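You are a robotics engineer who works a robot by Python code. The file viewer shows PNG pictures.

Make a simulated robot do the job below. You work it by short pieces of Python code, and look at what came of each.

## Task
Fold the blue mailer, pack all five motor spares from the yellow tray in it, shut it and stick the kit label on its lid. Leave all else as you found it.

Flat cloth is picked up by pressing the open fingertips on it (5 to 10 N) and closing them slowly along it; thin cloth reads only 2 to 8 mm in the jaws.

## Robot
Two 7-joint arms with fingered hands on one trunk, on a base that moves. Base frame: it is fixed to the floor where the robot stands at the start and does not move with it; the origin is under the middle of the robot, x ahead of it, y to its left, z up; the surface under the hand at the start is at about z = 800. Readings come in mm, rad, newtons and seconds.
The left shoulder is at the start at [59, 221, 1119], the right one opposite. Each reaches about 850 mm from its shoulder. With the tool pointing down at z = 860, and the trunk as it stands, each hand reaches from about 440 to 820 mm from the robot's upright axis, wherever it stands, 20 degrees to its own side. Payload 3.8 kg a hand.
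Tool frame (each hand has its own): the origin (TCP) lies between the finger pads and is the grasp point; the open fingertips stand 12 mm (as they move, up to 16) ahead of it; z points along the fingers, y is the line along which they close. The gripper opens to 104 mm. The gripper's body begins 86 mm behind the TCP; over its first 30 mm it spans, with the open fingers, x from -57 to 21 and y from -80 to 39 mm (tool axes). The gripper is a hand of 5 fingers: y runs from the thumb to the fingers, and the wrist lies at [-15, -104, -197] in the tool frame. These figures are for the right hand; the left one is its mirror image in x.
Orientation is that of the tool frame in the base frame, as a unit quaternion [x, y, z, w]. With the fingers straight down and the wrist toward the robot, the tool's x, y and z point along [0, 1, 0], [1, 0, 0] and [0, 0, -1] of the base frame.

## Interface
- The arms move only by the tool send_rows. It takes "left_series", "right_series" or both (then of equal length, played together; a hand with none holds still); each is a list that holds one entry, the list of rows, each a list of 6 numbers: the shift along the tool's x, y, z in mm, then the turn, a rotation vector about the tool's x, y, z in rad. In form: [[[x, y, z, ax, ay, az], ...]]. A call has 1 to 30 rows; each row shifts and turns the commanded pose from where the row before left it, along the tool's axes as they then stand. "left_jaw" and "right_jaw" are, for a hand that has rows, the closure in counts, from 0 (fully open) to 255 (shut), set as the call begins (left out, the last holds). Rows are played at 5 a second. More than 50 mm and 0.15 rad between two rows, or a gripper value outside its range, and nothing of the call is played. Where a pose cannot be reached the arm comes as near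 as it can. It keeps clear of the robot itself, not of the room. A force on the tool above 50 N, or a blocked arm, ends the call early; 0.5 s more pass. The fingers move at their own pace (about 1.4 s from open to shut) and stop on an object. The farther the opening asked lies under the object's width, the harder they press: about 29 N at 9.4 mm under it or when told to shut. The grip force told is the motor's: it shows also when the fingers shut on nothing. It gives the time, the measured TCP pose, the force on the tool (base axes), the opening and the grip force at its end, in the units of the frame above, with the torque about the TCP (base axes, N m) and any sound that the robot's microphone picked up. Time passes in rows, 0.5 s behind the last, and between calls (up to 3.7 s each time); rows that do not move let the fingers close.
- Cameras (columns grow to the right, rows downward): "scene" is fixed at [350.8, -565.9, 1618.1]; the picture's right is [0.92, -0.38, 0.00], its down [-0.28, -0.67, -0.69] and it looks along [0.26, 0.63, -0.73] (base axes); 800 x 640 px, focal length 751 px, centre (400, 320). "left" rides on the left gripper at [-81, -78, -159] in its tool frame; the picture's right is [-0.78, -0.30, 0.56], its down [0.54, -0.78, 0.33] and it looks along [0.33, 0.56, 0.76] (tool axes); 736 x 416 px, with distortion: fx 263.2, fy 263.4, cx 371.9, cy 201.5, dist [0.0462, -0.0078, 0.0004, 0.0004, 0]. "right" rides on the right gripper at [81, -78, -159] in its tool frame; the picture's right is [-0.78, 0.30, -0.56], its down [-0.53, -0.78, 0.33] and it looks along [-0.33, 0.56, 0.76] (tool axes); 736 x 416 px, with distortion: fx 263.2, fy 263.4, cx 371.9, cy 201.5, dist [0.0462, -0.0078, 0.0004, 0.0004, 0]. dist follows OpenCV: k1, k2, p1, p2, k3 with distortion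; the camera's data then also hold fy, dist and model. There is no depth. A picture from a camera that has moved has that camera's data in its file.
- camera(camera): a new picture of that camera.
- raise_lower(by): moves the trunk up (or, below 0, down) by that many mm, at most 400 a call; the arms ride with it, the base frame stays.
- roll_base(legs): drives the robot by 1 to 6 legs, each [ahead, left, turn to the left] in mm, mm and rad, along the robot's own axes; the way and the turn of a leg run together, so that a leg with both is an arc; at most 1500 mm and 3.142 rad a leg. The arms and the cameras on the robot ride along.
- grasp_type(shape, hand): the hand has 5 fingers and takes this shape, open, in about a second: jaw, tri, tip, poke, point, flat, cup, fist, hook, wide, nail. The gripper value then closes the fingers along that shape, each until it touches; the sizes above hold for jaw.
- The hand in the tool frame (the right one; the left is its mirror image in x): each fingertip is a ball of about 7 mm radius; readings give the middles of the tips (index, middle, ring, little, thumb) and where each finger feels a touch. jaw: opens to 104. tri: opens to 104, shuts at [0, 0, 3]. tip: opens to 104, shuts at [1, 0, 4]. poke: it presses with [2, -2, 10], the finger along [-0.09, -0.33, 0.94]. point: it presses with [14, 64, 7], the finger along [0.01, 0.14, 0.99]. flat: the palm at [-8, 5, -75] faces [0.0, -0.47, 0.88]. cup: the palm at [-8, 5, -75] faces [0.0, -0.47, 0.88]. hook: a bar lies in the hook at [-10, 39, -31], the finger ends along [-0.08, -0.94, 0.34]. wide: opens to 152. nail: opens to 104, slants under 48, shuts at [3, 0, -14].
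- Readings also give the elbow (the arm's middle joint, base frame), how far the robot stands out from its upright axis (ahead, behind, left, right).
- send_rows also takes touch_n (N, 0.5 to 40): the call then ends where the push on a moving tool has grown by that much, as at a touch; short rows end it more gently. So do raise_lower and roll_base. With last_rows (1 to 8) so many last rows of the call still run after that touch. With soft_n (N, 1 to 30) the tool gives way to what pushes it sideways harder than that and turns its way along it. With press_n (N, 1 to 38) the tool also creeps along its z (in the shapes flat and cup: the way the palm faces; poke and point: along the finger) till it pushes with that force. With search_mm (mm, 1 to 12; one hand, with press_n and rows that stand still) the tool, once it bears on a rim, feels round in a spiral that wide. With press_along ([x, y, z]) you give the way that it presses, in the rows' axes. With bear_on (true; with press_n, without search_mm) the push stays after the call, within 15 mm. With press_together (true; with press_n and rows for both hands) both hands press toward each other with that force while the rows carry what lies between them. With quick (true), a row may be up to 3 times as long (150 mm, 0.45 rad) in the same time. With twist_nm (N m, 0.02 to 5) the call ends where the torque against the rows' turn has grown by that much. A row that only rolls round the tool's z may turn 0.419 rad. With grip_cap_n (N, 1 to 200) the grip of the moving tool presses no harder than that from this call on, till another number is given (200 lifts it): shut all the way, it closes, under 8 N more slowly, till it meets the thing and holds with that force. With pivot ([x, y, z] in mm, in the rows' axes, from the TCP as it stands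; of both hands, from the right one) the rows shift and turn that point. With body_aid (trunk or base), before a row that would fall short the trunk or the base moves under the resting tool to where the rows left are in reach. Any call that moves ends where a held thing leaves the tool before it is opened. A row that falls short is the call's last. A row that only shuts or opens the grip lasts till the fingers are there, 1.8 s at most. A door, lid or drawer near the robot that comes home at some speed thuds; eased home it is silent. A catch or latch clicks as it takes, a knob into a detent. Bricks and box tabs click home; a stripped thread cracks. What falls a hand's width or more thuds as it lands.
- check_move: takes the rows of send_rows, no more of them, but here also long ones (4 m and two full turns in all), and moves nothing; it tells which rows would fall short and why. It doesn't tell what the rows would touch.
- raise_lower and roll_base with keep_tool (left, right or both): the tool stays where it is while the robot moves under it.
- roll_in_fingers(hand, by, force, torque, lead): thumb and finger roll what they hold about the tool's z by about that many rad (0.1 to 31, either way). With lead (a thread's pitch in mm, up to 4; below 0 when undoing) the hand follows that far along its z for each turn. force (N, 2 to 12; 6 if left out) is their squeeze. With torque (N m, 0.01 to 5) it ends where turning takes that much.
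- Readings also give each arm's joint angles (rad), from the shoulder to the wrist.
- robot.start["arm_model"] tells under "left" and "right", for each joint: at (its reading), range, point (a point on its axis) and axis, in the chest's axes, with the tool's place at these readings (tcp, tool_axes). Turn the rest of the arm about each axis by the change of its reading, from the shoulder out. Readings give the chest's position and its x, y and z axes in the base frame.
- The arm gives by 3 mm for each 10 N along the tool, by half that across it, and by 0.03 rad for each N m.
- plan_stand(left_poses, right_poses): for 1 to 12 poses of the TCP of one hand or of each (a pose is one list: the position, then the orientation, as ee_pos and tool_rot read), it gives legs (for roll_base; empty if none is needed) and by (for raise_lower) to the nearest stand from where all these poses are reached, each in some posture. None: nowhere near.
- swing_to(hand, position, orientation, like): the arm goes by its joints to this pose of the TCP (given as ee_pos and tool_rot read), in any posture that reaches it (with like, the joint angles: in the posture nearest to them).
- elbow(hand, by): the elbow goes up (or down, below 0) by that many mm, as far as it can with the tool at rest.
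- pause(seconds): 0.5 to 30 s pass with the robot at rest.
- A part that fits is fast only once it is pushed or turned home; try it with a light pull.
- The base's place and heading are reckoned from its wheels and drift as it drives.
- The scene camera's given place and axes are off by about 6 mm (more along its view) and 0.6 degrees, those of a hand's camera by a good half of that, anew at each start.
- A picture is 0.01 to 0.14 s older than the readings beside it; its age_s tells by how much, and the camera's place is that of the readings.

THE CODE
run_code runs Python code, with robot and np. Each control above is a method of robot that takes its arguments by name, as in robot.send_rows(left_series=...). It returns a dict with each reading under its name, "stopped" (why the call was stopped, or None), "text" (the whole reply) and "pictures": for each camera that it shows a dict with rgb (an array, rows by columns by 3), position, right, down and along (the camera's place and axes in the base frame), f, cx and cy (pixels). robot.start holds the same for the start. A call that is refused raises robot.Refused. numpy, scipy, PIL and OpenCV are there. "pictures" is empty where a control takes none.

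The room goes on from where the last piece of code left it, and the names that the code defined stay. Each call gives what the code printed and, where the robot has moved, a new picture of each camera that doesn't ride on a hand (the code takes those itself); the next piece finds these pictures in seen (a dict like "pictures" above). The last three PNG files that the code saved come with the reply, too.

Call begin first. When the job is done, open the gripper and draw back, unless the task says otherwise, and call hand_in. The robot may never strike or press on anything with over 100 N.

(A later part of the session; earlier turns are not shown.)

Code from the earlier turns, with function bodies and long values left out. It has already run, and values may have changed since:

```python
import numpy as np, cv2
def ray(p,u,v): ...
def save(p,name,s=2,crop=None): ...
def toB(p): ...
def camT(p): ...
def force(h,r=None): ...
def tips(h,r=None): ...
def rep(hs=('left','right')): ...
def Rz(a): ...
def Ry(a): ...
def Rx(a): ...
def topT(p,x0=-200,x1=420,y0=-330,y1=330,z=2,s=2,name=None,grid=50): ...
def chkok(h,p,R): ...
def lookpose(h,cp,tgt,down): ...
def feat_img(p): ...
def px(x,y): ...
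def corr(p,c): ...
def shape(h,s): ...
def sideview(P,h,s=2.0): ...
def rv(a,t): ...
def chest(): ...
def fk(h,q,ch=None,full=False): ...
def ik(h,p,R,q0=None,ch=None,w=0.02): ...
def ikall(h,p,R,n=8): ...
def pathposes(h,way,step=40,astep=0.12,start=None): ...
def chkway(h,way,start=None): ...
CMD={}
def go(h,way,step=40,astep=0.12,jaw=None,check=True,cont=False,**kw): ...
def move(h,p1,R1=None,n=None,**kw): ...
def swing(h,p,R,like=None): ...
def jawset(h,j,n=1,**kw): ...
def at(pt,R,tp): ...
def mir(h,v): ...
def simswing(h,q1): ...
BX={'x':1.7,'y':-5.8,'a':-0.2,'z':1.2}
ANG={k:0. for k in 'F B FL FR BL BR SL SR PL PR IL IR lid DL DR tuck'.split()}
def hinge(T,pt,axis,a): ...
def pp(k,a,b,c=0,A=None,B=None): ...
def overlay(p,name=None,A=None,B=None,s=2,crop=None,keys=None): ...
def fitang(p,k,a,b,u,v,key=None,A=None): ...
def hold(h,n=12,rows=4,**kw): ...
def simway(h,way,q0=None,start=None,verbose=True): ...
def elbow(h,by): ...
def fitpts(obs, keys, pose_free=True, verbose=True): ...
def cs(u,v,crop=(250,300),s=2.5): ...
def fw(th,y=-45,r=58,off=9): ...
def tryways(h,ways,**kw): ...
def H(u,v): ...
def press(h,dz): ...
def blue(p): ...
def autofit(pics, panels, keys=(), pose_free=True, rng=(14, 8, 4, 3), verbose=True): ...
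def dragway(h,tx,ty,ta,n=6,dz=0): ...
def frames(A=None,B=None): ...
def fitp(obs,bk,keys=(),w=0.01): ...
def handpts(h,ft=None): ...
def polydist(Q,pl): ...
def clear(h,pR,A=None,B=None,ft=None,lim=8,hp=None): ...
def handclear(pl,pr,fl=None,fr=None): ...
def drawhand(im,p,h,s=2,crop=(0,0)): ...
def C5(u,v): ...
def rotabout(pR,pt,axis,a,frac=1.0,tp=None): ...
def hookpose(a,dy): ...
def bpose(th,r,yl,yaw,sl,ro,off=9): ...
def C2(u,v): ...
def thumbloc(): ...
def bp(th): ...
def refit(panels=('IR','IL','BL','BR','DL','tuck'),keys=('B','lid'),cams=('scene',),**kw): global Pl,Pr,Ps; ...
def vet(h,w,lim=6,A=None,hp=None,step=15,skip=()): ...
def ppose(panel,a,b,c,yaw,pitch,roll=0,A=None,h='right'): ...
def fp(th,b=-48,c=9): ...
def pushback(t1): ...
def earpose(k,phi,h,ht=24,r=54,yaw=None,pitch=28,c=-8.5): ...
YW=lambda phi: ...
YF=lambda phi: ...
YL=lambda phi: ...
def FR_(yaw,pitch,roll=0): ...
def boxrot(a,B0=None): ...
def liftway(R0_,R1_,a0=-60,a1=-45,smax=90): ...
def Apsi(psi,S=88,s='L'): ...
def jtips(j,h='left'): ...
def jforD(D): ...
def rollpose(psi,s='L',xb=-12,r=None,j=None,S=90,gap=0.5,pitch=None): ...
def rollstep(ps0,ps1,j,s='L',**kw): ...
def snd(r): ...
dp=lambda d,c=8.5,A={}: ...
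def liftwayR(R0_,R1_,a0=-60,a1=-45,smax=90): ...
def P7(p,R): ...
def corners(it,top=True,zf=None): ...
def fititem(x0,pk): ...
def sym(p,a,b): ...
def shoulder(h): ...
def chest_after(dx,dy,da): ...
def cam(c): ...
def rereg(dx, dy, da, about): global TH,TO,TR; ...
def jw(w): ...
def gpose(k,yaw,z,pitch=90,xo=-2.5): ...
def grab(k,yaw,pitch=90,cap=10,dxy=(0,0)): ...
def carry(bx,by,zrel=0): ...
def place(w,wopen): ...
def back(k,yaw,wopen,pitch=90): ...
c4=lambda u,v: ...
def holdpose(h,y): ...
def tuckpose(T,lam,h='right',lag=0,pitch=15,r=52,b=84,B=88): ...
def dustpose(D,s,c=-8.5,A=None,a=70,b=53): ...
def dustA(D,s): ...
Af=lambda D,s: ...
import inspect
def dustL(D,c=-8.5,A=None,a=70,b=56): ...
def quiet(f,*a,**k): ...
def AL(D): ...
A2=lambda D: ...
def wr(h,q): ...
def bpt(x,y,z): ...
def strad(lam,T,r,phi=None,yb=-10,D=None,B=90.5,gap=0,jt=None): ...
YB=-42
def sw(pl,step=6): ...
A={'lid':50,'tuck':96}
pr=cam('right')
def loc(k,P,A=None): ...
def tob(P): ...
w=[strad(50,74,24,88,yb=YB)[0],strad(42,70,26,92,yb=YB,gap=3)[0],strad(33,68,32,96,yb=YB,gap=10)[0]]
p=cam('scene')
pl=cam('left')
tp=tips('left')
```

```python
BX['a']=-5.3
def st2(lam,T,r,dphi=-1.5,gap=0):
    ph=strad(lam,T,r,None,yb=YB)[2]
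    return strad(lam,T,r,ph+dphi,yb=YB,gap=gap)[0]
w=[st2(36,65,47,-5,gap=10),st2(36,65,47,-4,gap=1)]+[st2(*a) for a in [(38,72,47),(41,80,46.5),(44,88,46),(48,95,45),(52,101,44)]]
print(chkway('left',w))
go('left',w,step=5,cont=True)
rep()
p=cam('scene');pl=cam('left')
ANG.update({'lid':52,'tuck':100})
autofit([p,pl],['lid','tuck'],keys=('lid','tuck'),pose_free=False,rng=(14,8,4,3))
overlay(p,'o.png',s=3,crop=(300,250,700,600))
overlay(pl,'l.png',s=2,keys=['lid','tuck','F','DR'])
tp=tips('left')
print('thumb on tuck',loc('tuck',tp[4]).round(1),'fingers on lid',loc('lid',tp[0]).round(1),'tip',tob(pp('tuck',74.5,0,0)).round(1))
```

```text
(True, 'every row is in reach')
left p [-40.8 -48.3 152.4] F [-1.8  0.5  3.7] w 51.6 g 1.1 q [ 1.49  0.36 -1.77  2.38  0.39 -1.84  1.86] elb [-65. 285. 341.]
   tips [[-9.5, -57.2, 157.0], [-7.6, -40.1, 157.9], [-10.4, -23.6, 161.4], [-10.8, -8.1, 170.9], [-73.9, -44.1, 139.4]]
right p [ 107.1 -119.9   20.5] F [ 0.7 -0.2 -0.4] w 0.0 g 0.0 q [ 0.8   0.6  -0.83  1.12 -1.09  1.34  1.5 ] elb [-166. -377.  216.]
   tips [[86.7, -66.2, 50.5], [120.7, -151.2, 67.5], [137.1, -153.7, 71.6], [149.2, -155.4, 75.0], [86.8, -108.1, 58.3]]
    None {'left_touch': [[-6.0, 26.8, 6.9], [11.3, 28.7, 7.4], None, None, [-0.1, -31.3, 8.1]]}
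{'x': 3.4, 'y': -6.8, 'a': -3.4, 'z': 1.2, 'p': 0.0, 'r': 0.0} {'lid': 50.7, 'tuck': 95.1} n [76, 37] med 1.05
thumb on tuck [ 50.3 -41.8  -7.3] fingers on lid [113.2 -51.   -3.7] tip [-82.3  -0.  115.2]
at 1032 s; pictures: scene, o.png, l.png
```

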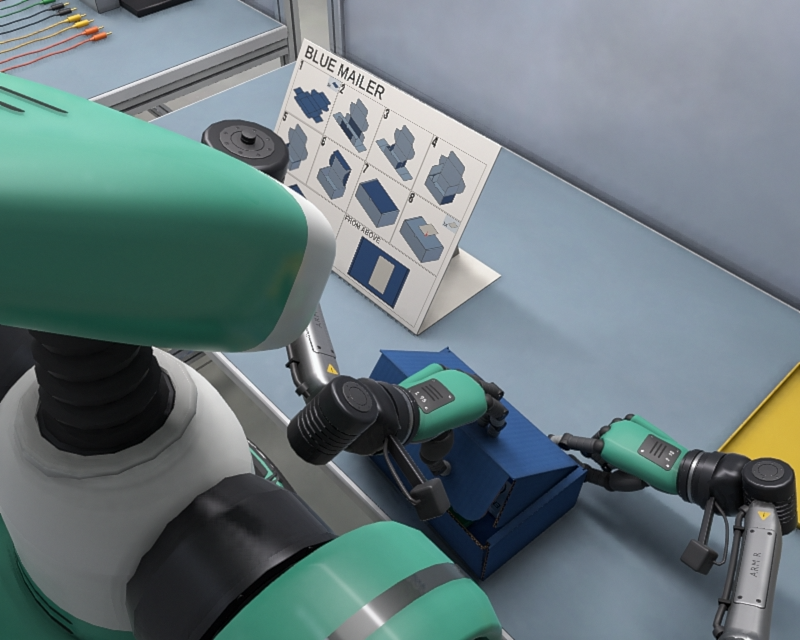

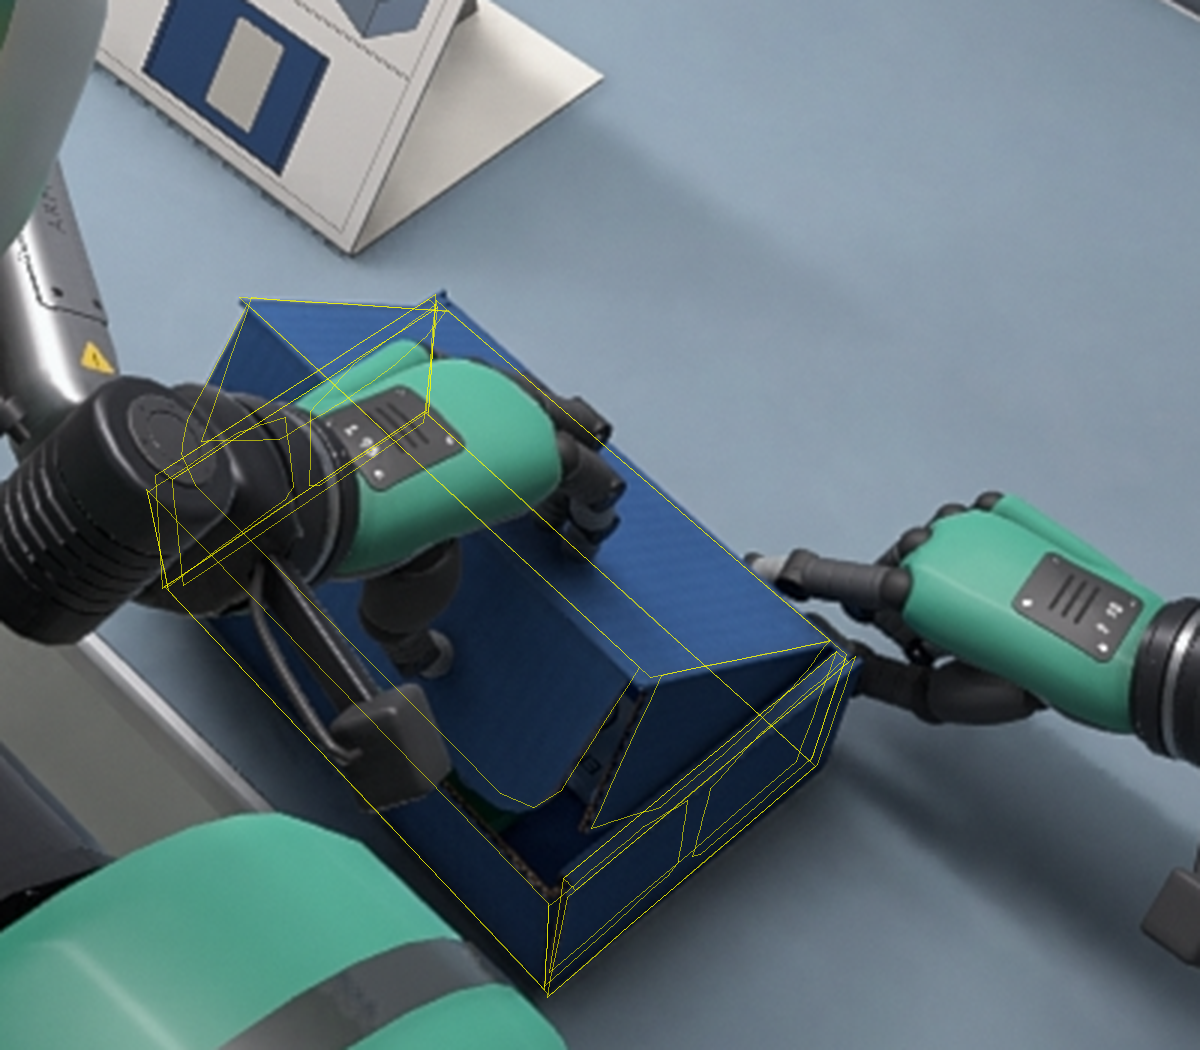

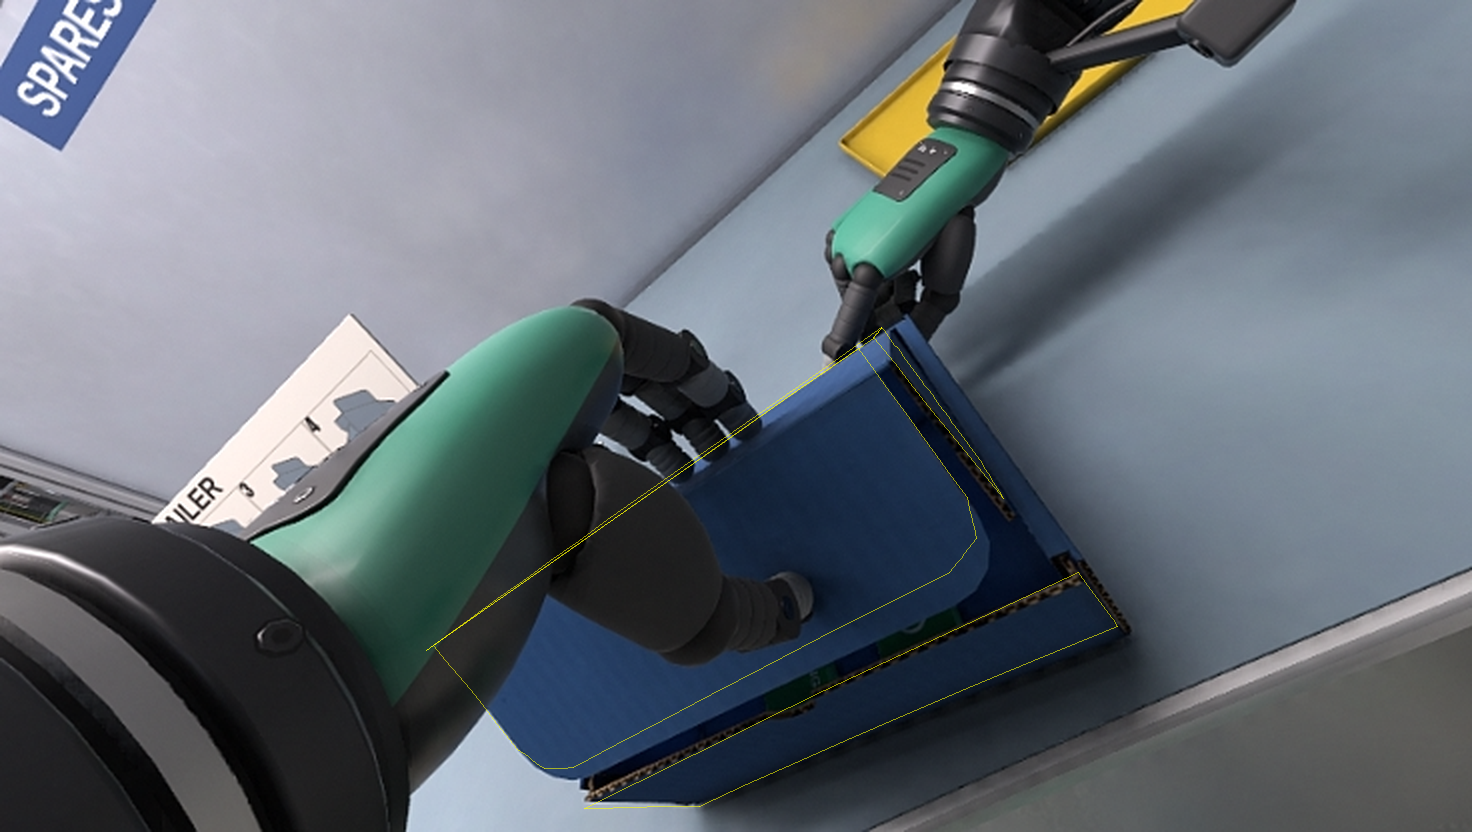

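```python
from scipy.optimize import least_squares
def linefit(obs,keys,bk=(),prior=None):
    # obs: (pic, P0fn, P1fn, (u,v)) : pixel must lie on projected 3D line
    x0=[ANG[k] for k in keys]+[BX[k] for k in bk]
    def res(x):
        A=dict(zip(keys,x));B={**BX,**dict(zip(bk,x[len(keys):]))};r=[]
        for pic,k,a0,a1,uv in obs:
            P0=pp(k,*a0,A=A,B=B);P1=pp(k,*a1,A=A,B=B)
            d=ray(pic,*uv);d=np.array(d[1] if isinstance(d,tuple) else d,float);o=np.array(pic['position'],float)
            n=np.cross(P1-P0,d);n/=np.linalg.norm(n);r.append((P0-o)@n)
        return np.r_[r,0.05*(x-x0)]
    s=least_squares(res,np.array(x0,float))
    print(dict(zip(list(keys)+list(bk),s.x.round(1))),res(s.x)[:len(obs)].round(1))
    for k,v in zip(keys,s.x): ANG[k]=float(v)
    for k,v in zip(bk,s.x[len(keys):]): BX[k]=float(v)
BX['a']=-5.2
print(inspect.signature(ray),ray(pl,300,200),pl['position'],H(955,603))
save(pl,'l.png',4,crop=(270,140,600,416))
save(p,'o.png',5,crop=(360,330,620,590))
```

```text
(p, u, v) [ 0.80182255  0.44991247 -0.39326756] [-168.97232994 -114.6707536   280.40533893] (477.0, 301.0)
at 1032 s; pictures: l.png, o.png
```

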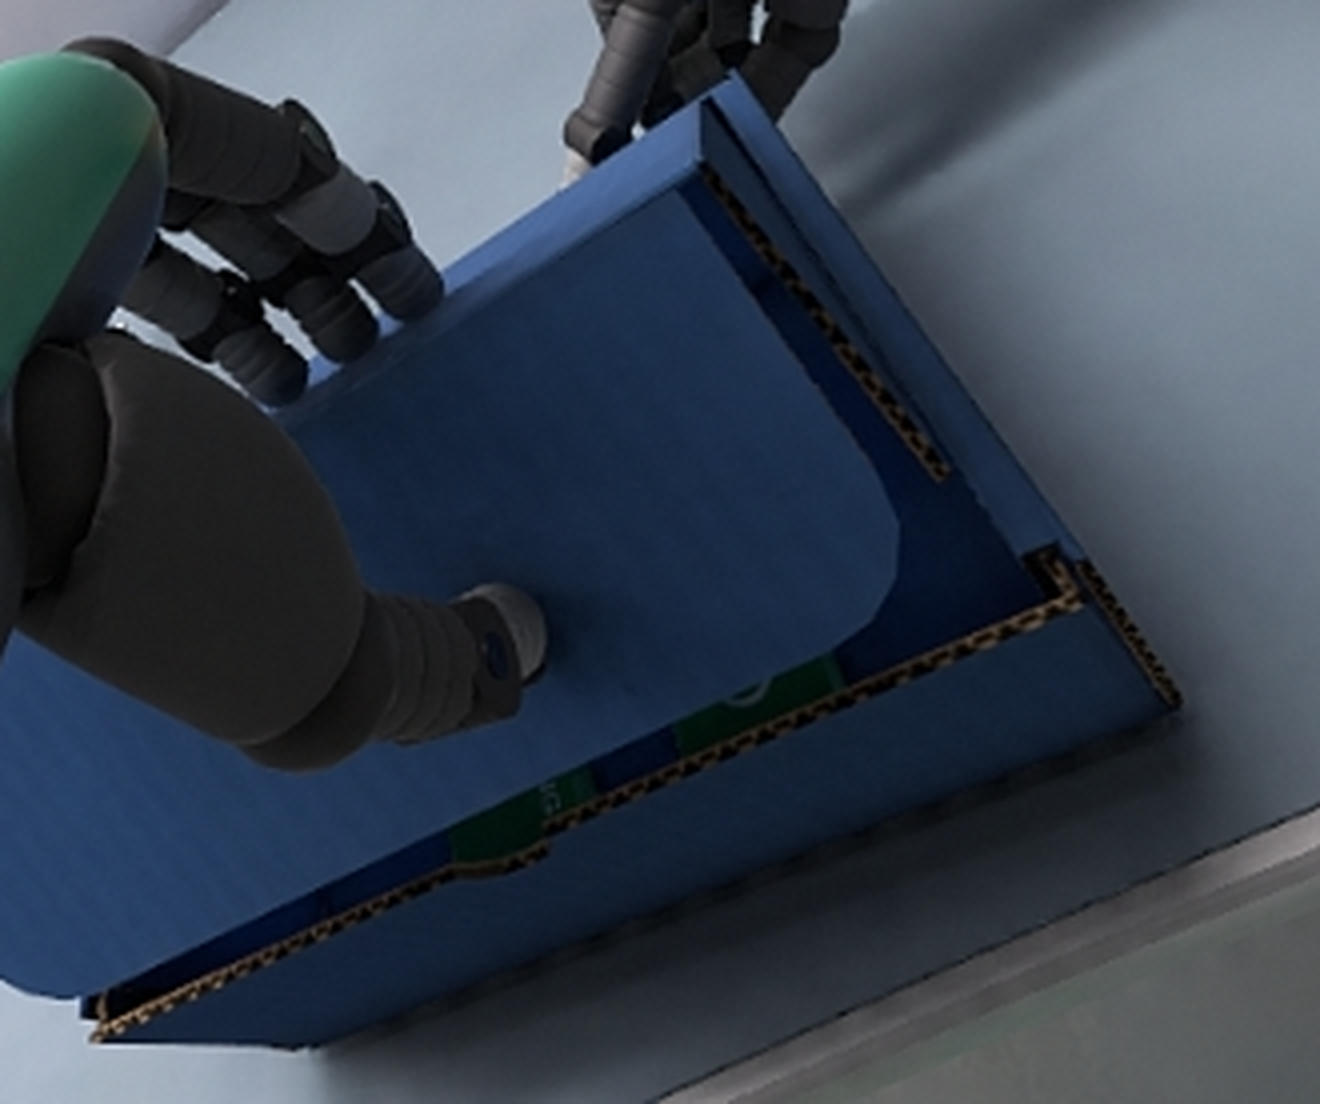

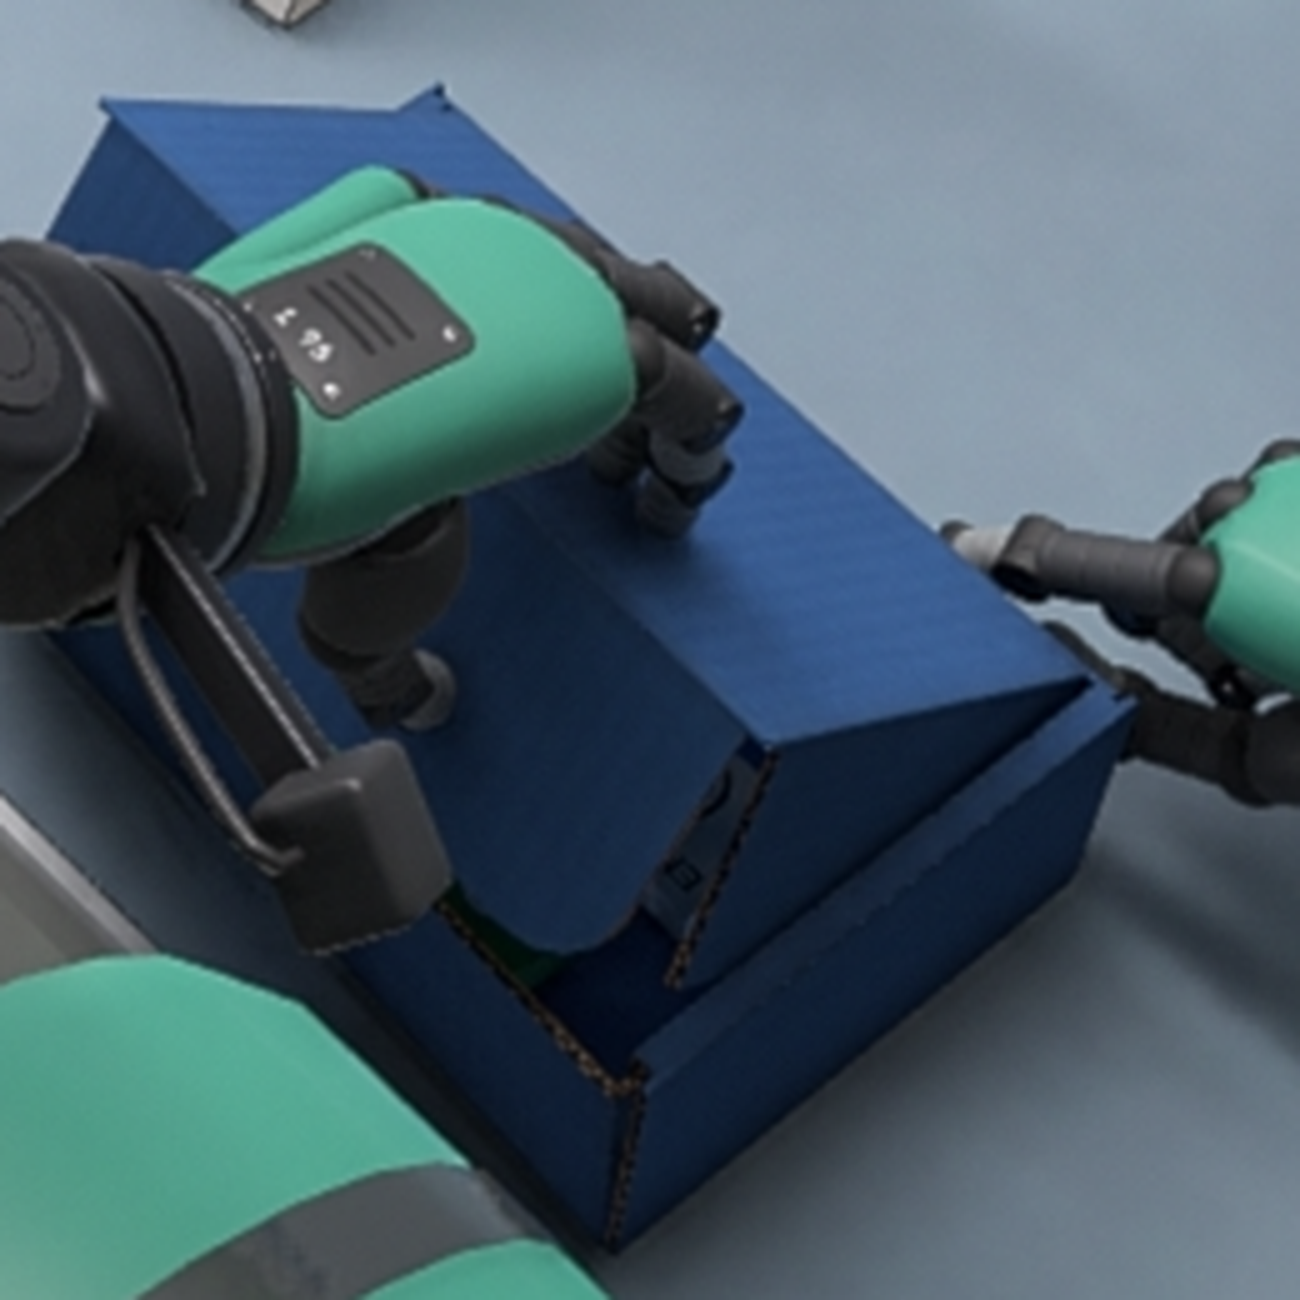

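```python
L=lambda u,v:cs(u,v,(270,140),4)
S=lambda u,v:cs(u,v,(360,330),5)
tipl=('tuck',(74.5,-50,-1.25),(74.5,50,-1.25));cor=('lid',(150,-50,-1.25),(150,50,-1.25));ft=('F',(-82,-50,0),(-82,50,0));hg=('lid',(0,-50,-1.25),(0,50,-1.25))
obs=[(pl,*tipl,L(830,650)),(pl,*tipl,L(450,833)),(pl,*cor,L(695,170)),(pl,*cor,L(300,415)),(pl,*ft,L(1070,602)),(pl,*ft,L(600,803)),(pl,*ft,L(110,1030)),(pl,*hg,L(700,100)),
 (p,*cor,S(768,745)),(p,*cor,S(104,103)),(p,*tipl,S(490,915)),(p,*ft,S(600,1078)),(p,*ft,S(445,905)),(p,*hg,S(1088,678)),(p,*hg,S(470,125))]
linefit(obs,['lid','tuck','F','B'],['x','a'])
overlay(pl,'l.png',s=2,keys=['lid','tuck','F','DR'])
tp=tips('left')
print('thumb on tuck',loc('tuck',tp[4]).round(1),'fingers on lid',loc('lid',tp[0]).round(1),'tip',tob(pp('tuck',74.5,0,0)).round(1),'wall',tob(pp('F',-82,0,0)).round(1))
print(np.linalg.norm(pp('tuck',74.5,0,0)-pp('lid',0,0,0)),np.linalg.norm(pp('F',-82,0,0)-pp('lid',0,0,0)))
```

```text
{'lid': np.float64(29.0), 'tuck': np.float64(89.4), 'F': np.float64(62.0), 'B': np.float64(114.0), 'x': np.float64(40.0), 'a': np.float64(-4.4)} [-0.8 -1.6 -1.5  0.5 -2.1 -1.3 -1.1 -0.6  0.2  0.9  2.3  1.6  2.9 -0.2
  0.4]
thumb on tuck [ 42.2 -45.9 -10.7] fingers on lid [119.6 -54.  -11.1] tip [-121.9    0.   107.3] wall [-115.2   -0.    73.6]
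168.14939948975734 158.47826623366132
at 1032 s; pictures: l.png
```

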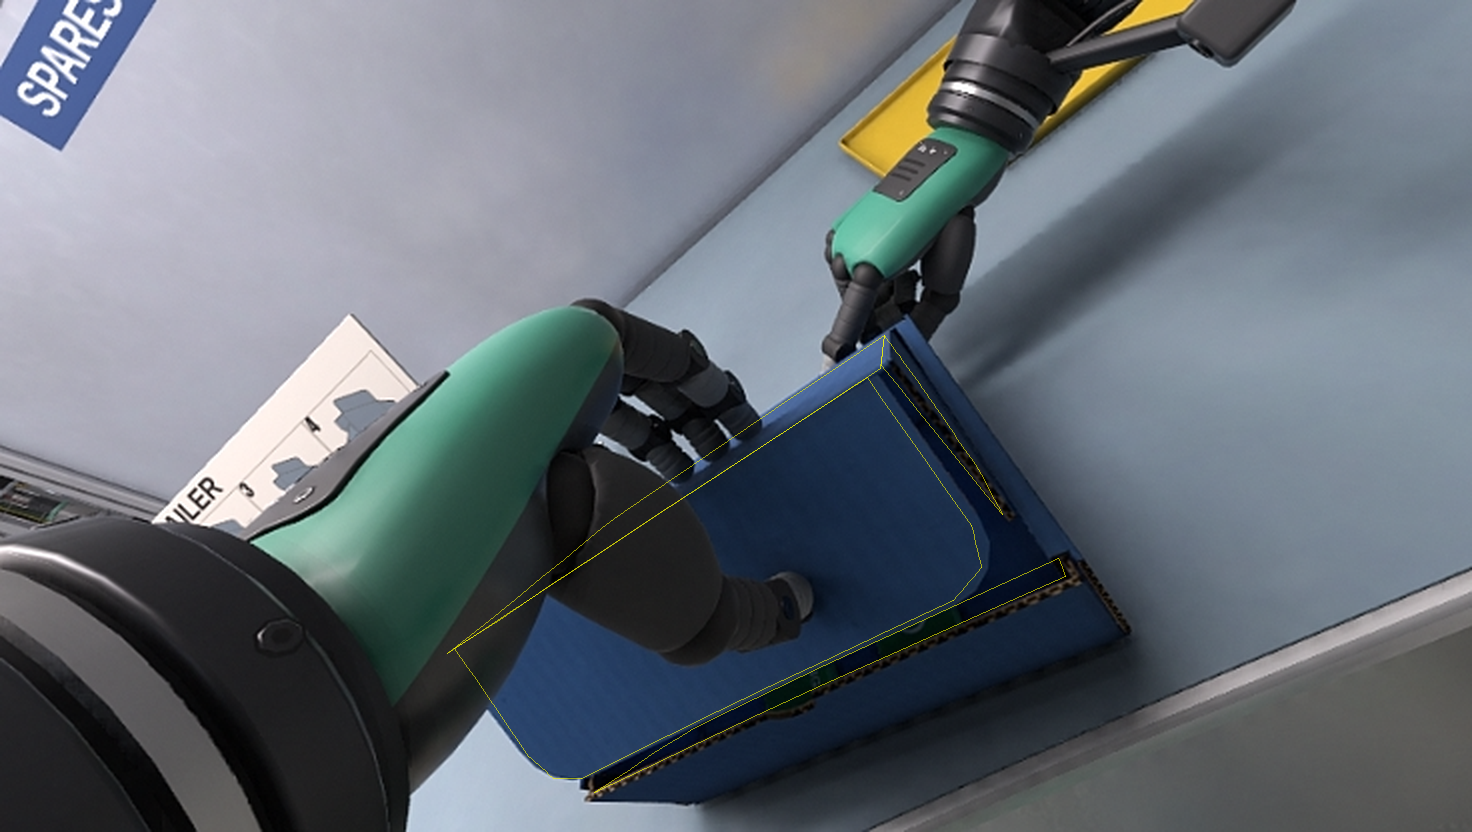

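```python
BX.update({'x':3.4,'a':-5.2});ANG.update({'B':90.5,'F':84.4,'lid':53,'tuck':93})
fb=('F',(0,-50,-1.25),(0,50,-1.25))
obs2=obs+[(pl,*fb,L(1170,712)),(pl,*fb,L(330,1045)),(p,*fb,S(612,1252)),(p,*fb,S(50,645))]
linefit(obs2,['lid','tuck','F'],['x','a'])
overlay(pl,'l.png',s=2,keys=['lid','tuck','F','DR'])
overlay(p,'o.png',s=4,crop=(340,320,620,590),keys=['lid','tuck','F','DR','base'])
def stat():
    tp=tips('left')
    print('thumb on tuck',loc('tuck',tp[4]).round(1),'fingers on lid',loc('lid',tp[0]).round(1),'tip',tob(pp('tuck',74.5,0,0)).round(1),'wall',tob(pp('F',-82,0,0)).round(1))
    print('radii',np.linalg.norm(pp('tuck',74.5,0,0)-pp('lid',0,0,0)).round(1),np.linalg.norm(pp('F',-82,0,0)-pp('lid',0,0,0)).round(1))
stat()
```

```text
{'lid': np.float64(53.2), 'tuck': np.float64(91.7), 'F': np.float64(85.7), 'x': np.float64(3.8), 'a': np.float64(-4.5)} [-0.8 -1.7 -2.5 -0.7 -1.9 -1.3 -1.3 -3.7  1.6  2.   2.4  1.7  2.8 -0.9
 -0.6 -1.  -0.8  3.3  1.4]
thumb on tuck [ 43.8 -43.3  -5.9] fingers on lid [112.5 -51.2  -8.9] tip [-87.2   0.  110.8] wall [-82.8   0.   83. ]
radii 165.5 158.8
at 1032 s; pictures: l.png, o.png
```

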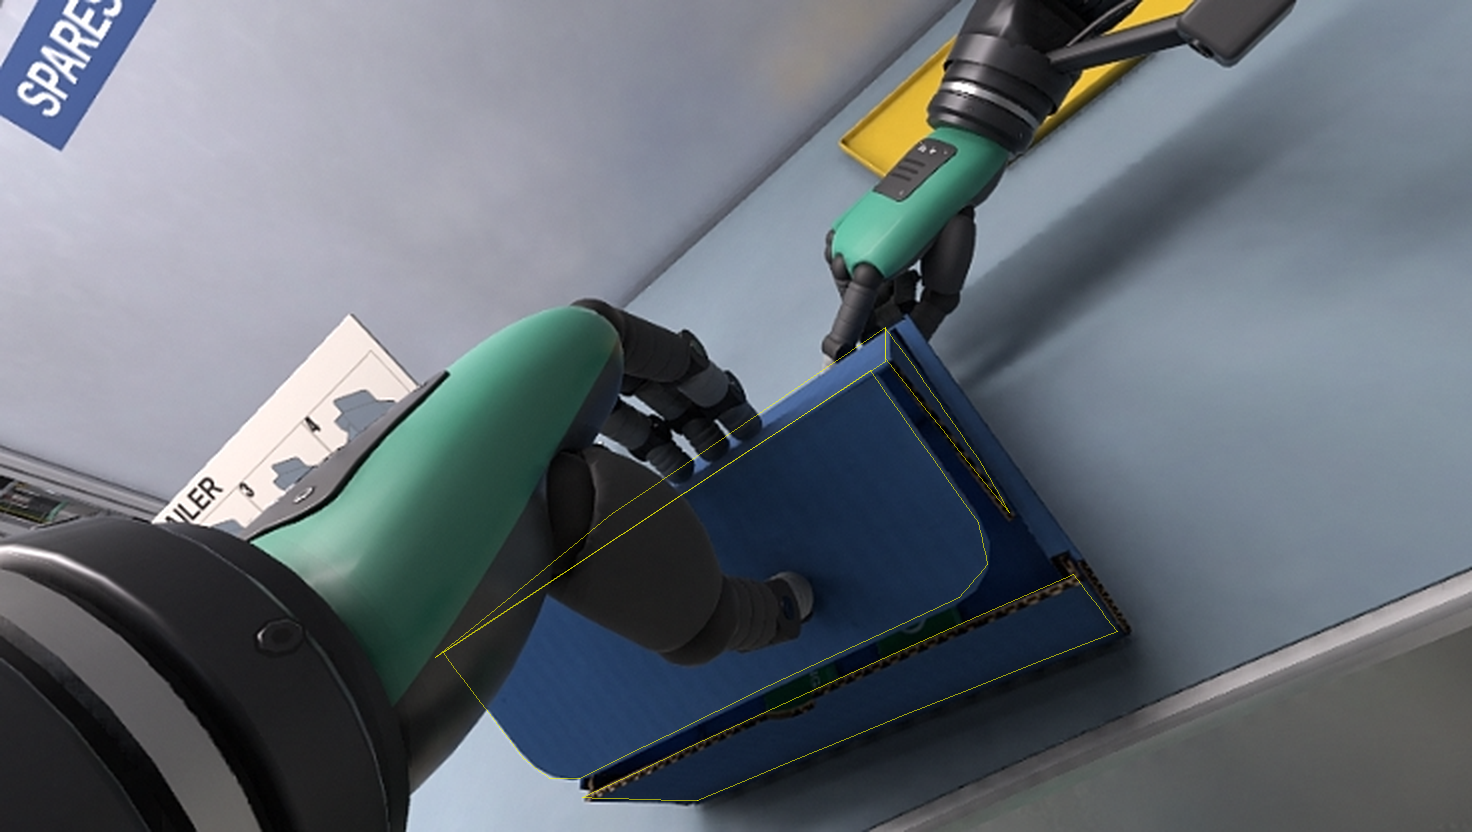

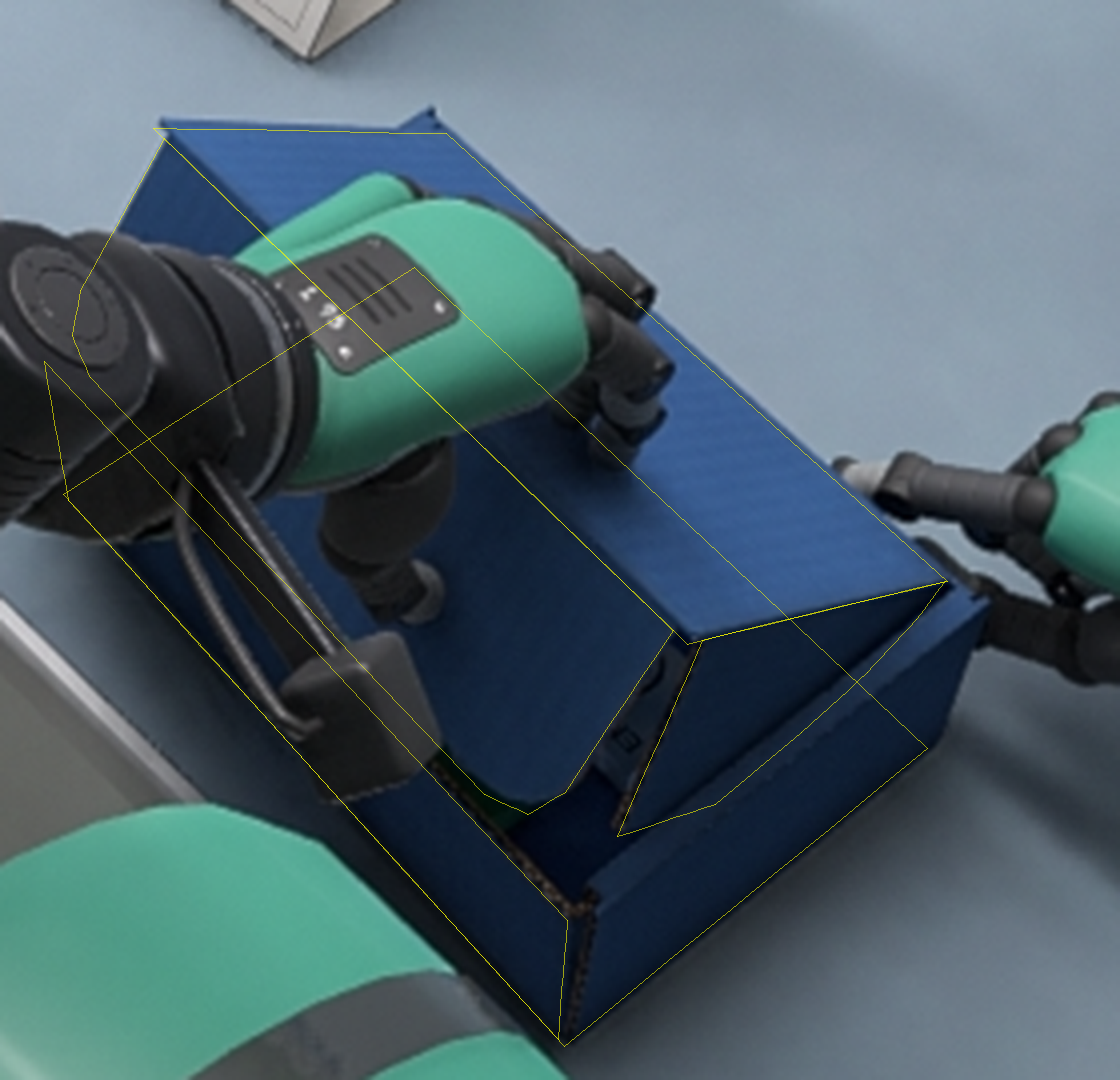

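```python
c=CMD['left']
go('left',[(c[0]+Rz(BX['a'])@np.array([9.4,0,-3.6]),c[1])],step=2.5,cont=True)
rep()
p=cam('scene');pl=cam('left')
ANG.update({'tuck':101})
overlay(pl,'l.png',s=4,crop=(270,140,600,416),keys=['lid','tuck','F','DR'])
overlay(p,'o.png',s=5,crop=(360,330,620,590),keys=['lid','tuck','F','DR','base'])
stat()
```

```text
left p [-32.4 -47.  148.6] F [-2.1  0.5  1.9] w 56.2 g 0.0 q [ 1.49  0.37 -1.78  2.36  0.39 -1.8   1.85] elb [-67. 289. 343.]
   tips [[0.6, -56.2, 153.8], [1.7, -39.7, 153.8], [4.0, -22.9, 158.0], [3.9, -6.7, 170.8], [-68.0, -44.0, 136.0]]
right p [ 107.1 -120.    20.4] F [ 1.   0.8 -0.2] w 95.9 g 0.1 q [ 0.8   0.6  -0.83  1.12 -1.09  1.34  1.5 ] elb [-166. -377.  216.]
   tips [[86.1, -67.4, 50.7], [120.7, -151.2, 67.5], [137.1, -153.8, 71.5], [149.2, -155.5, 74.9], [87.0, -107.9, 58.2]]
    None {'left_touch': [None, None, None, None, [0.6, -33.1, 6.4]], 'right_touch': [[20.7, 62.0, 0.1], None, None, None, None]}
thumb on tuck [ 42.8 -42.7  -6.1] fingers on lid [102.5 -49.5 -12.3] tip [-76.7   0.  104.8] wall [-82.8   0.   83. ]
radii 154.2 158.8
at 1033 s; pictures: scene, l.png, o.png
```

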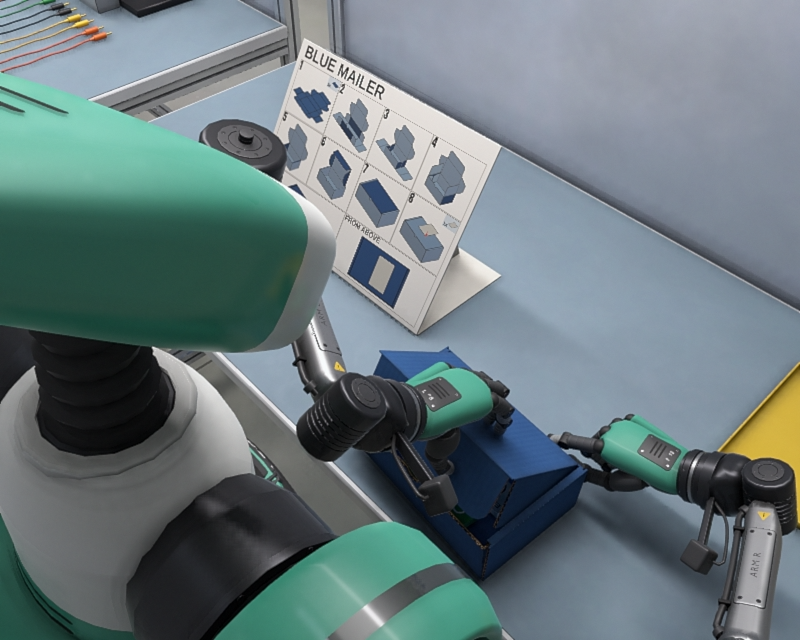

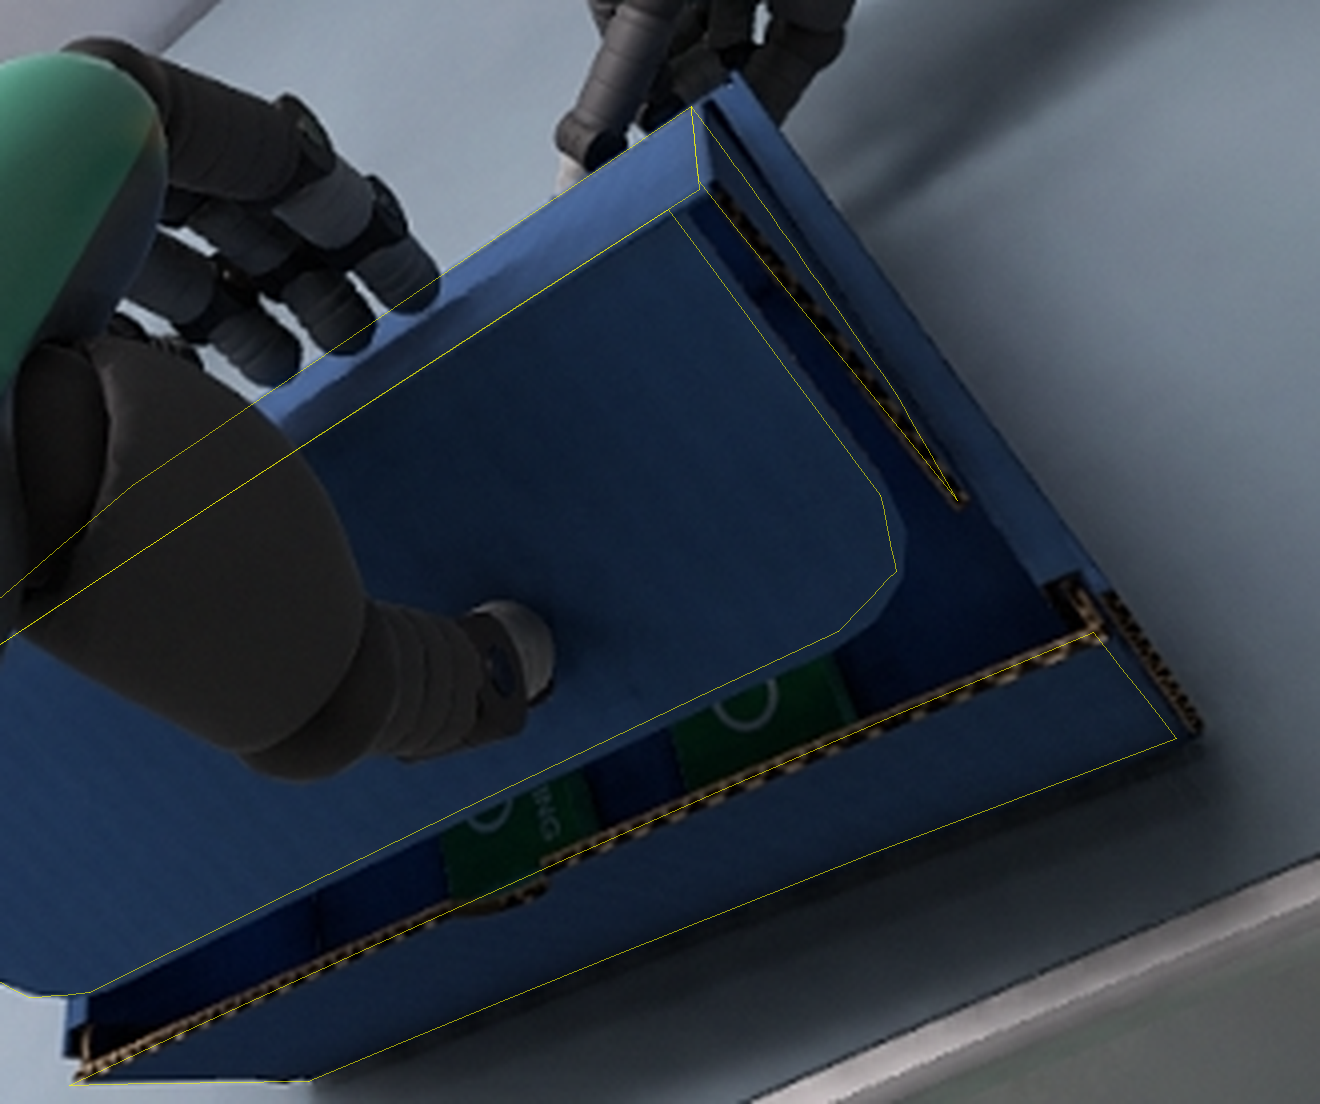

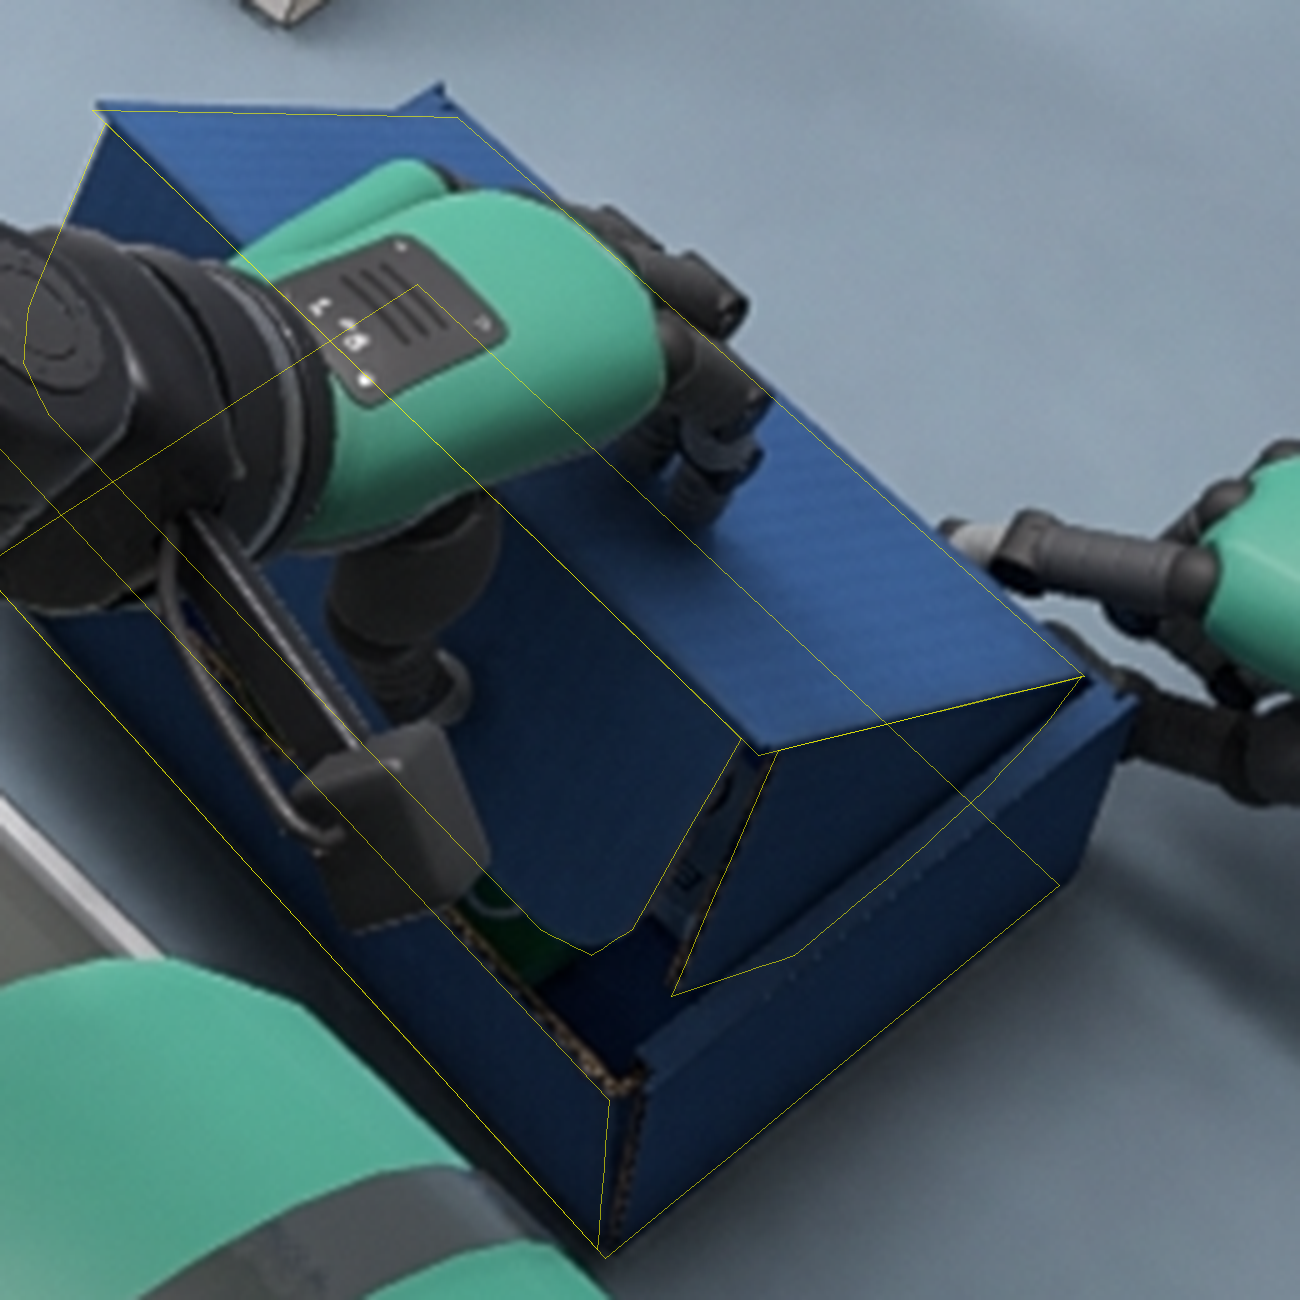

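```python
from scipy.spatial.transform import Rotation as Rot
def turnH(q,deg):
    ax=Rz(BX['a'])@np.array([0,-1.,0]);o=pp('lid',0,0,0)
    M=Rot.from_rotvec(ax*np.radians(deg)).as_matrix()
    return (o+M@(q[0]-o),M@q[1])
c=CMD['left']
c1=(c[0]+Rz(BX['a'])@np.array([2.4,0,-0.8]),c[1])
print(turnH(c1,6)[0]-c1[0])
go('left',[c1,turnH(c1,3),turnH(c1,6)],step=3,cont=True)
rep()
p=cam('scene');pl=cam('left')
ANG.update({'tuck':102,'lid':59.2})
overlay(pl,'l.png',s=4,crop=(270,140,600,416),keys=['lid','tuck','F','DR'])
overlay(p,'o.png',s=5,crop=(360,330,620,590),keys=['lid','tuck','F','DR','base'])
stat()
```

```text
[ -6.07529442   0.47688089 -11.09583425]
left p [-35.1 -46.7 136. ] F [-2.2 -0.3  1.8] w 54.2 g 0.0 q [ 1.48  0.33 -1.89  2.36  0.23 -1.85  1.92] elb [-70. 279. 335.]
   tips [[-2.8, -55.9, 144.7], [-1.7, -39.4, 144.7], [0.1, -22.5, 149.0], [-1.3, -6.3, 161.7], [-66.7, -43.6, 120.3]]
right p [ 106.3 -119.8   19.5] F [ 2.4 -0.6  0.5] w 95.9 g 0.1 q [ 0.8   0.6  -0.83  1.12 -1.09  1.34  1.49] elb [-166. -376.  217.]
   tips [[85.0, -67.2, 49.1], [119.9, -151.0, 66.6], [136.2, -153.6, 70.6], [148.3, -155.3, 74.0], [86.1, -107.7, 57.3]]
    None {'left_touch': [None, None, None, None, [-0.3, -30.1, 7.3]], 'right_touch': [[18.2, 65.9, 3.0], None, None, None, None]}
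thumb on tuck [ 41.  -42.2  -1. ] fingers on lid [ 99.  -49.4 -13.4] tip [-76.9   0.   88.1] wall [-82.8   0.   83. ]
radii 153.0 158.8
at 1035 s; pictures: scene, l.png, o.png
```

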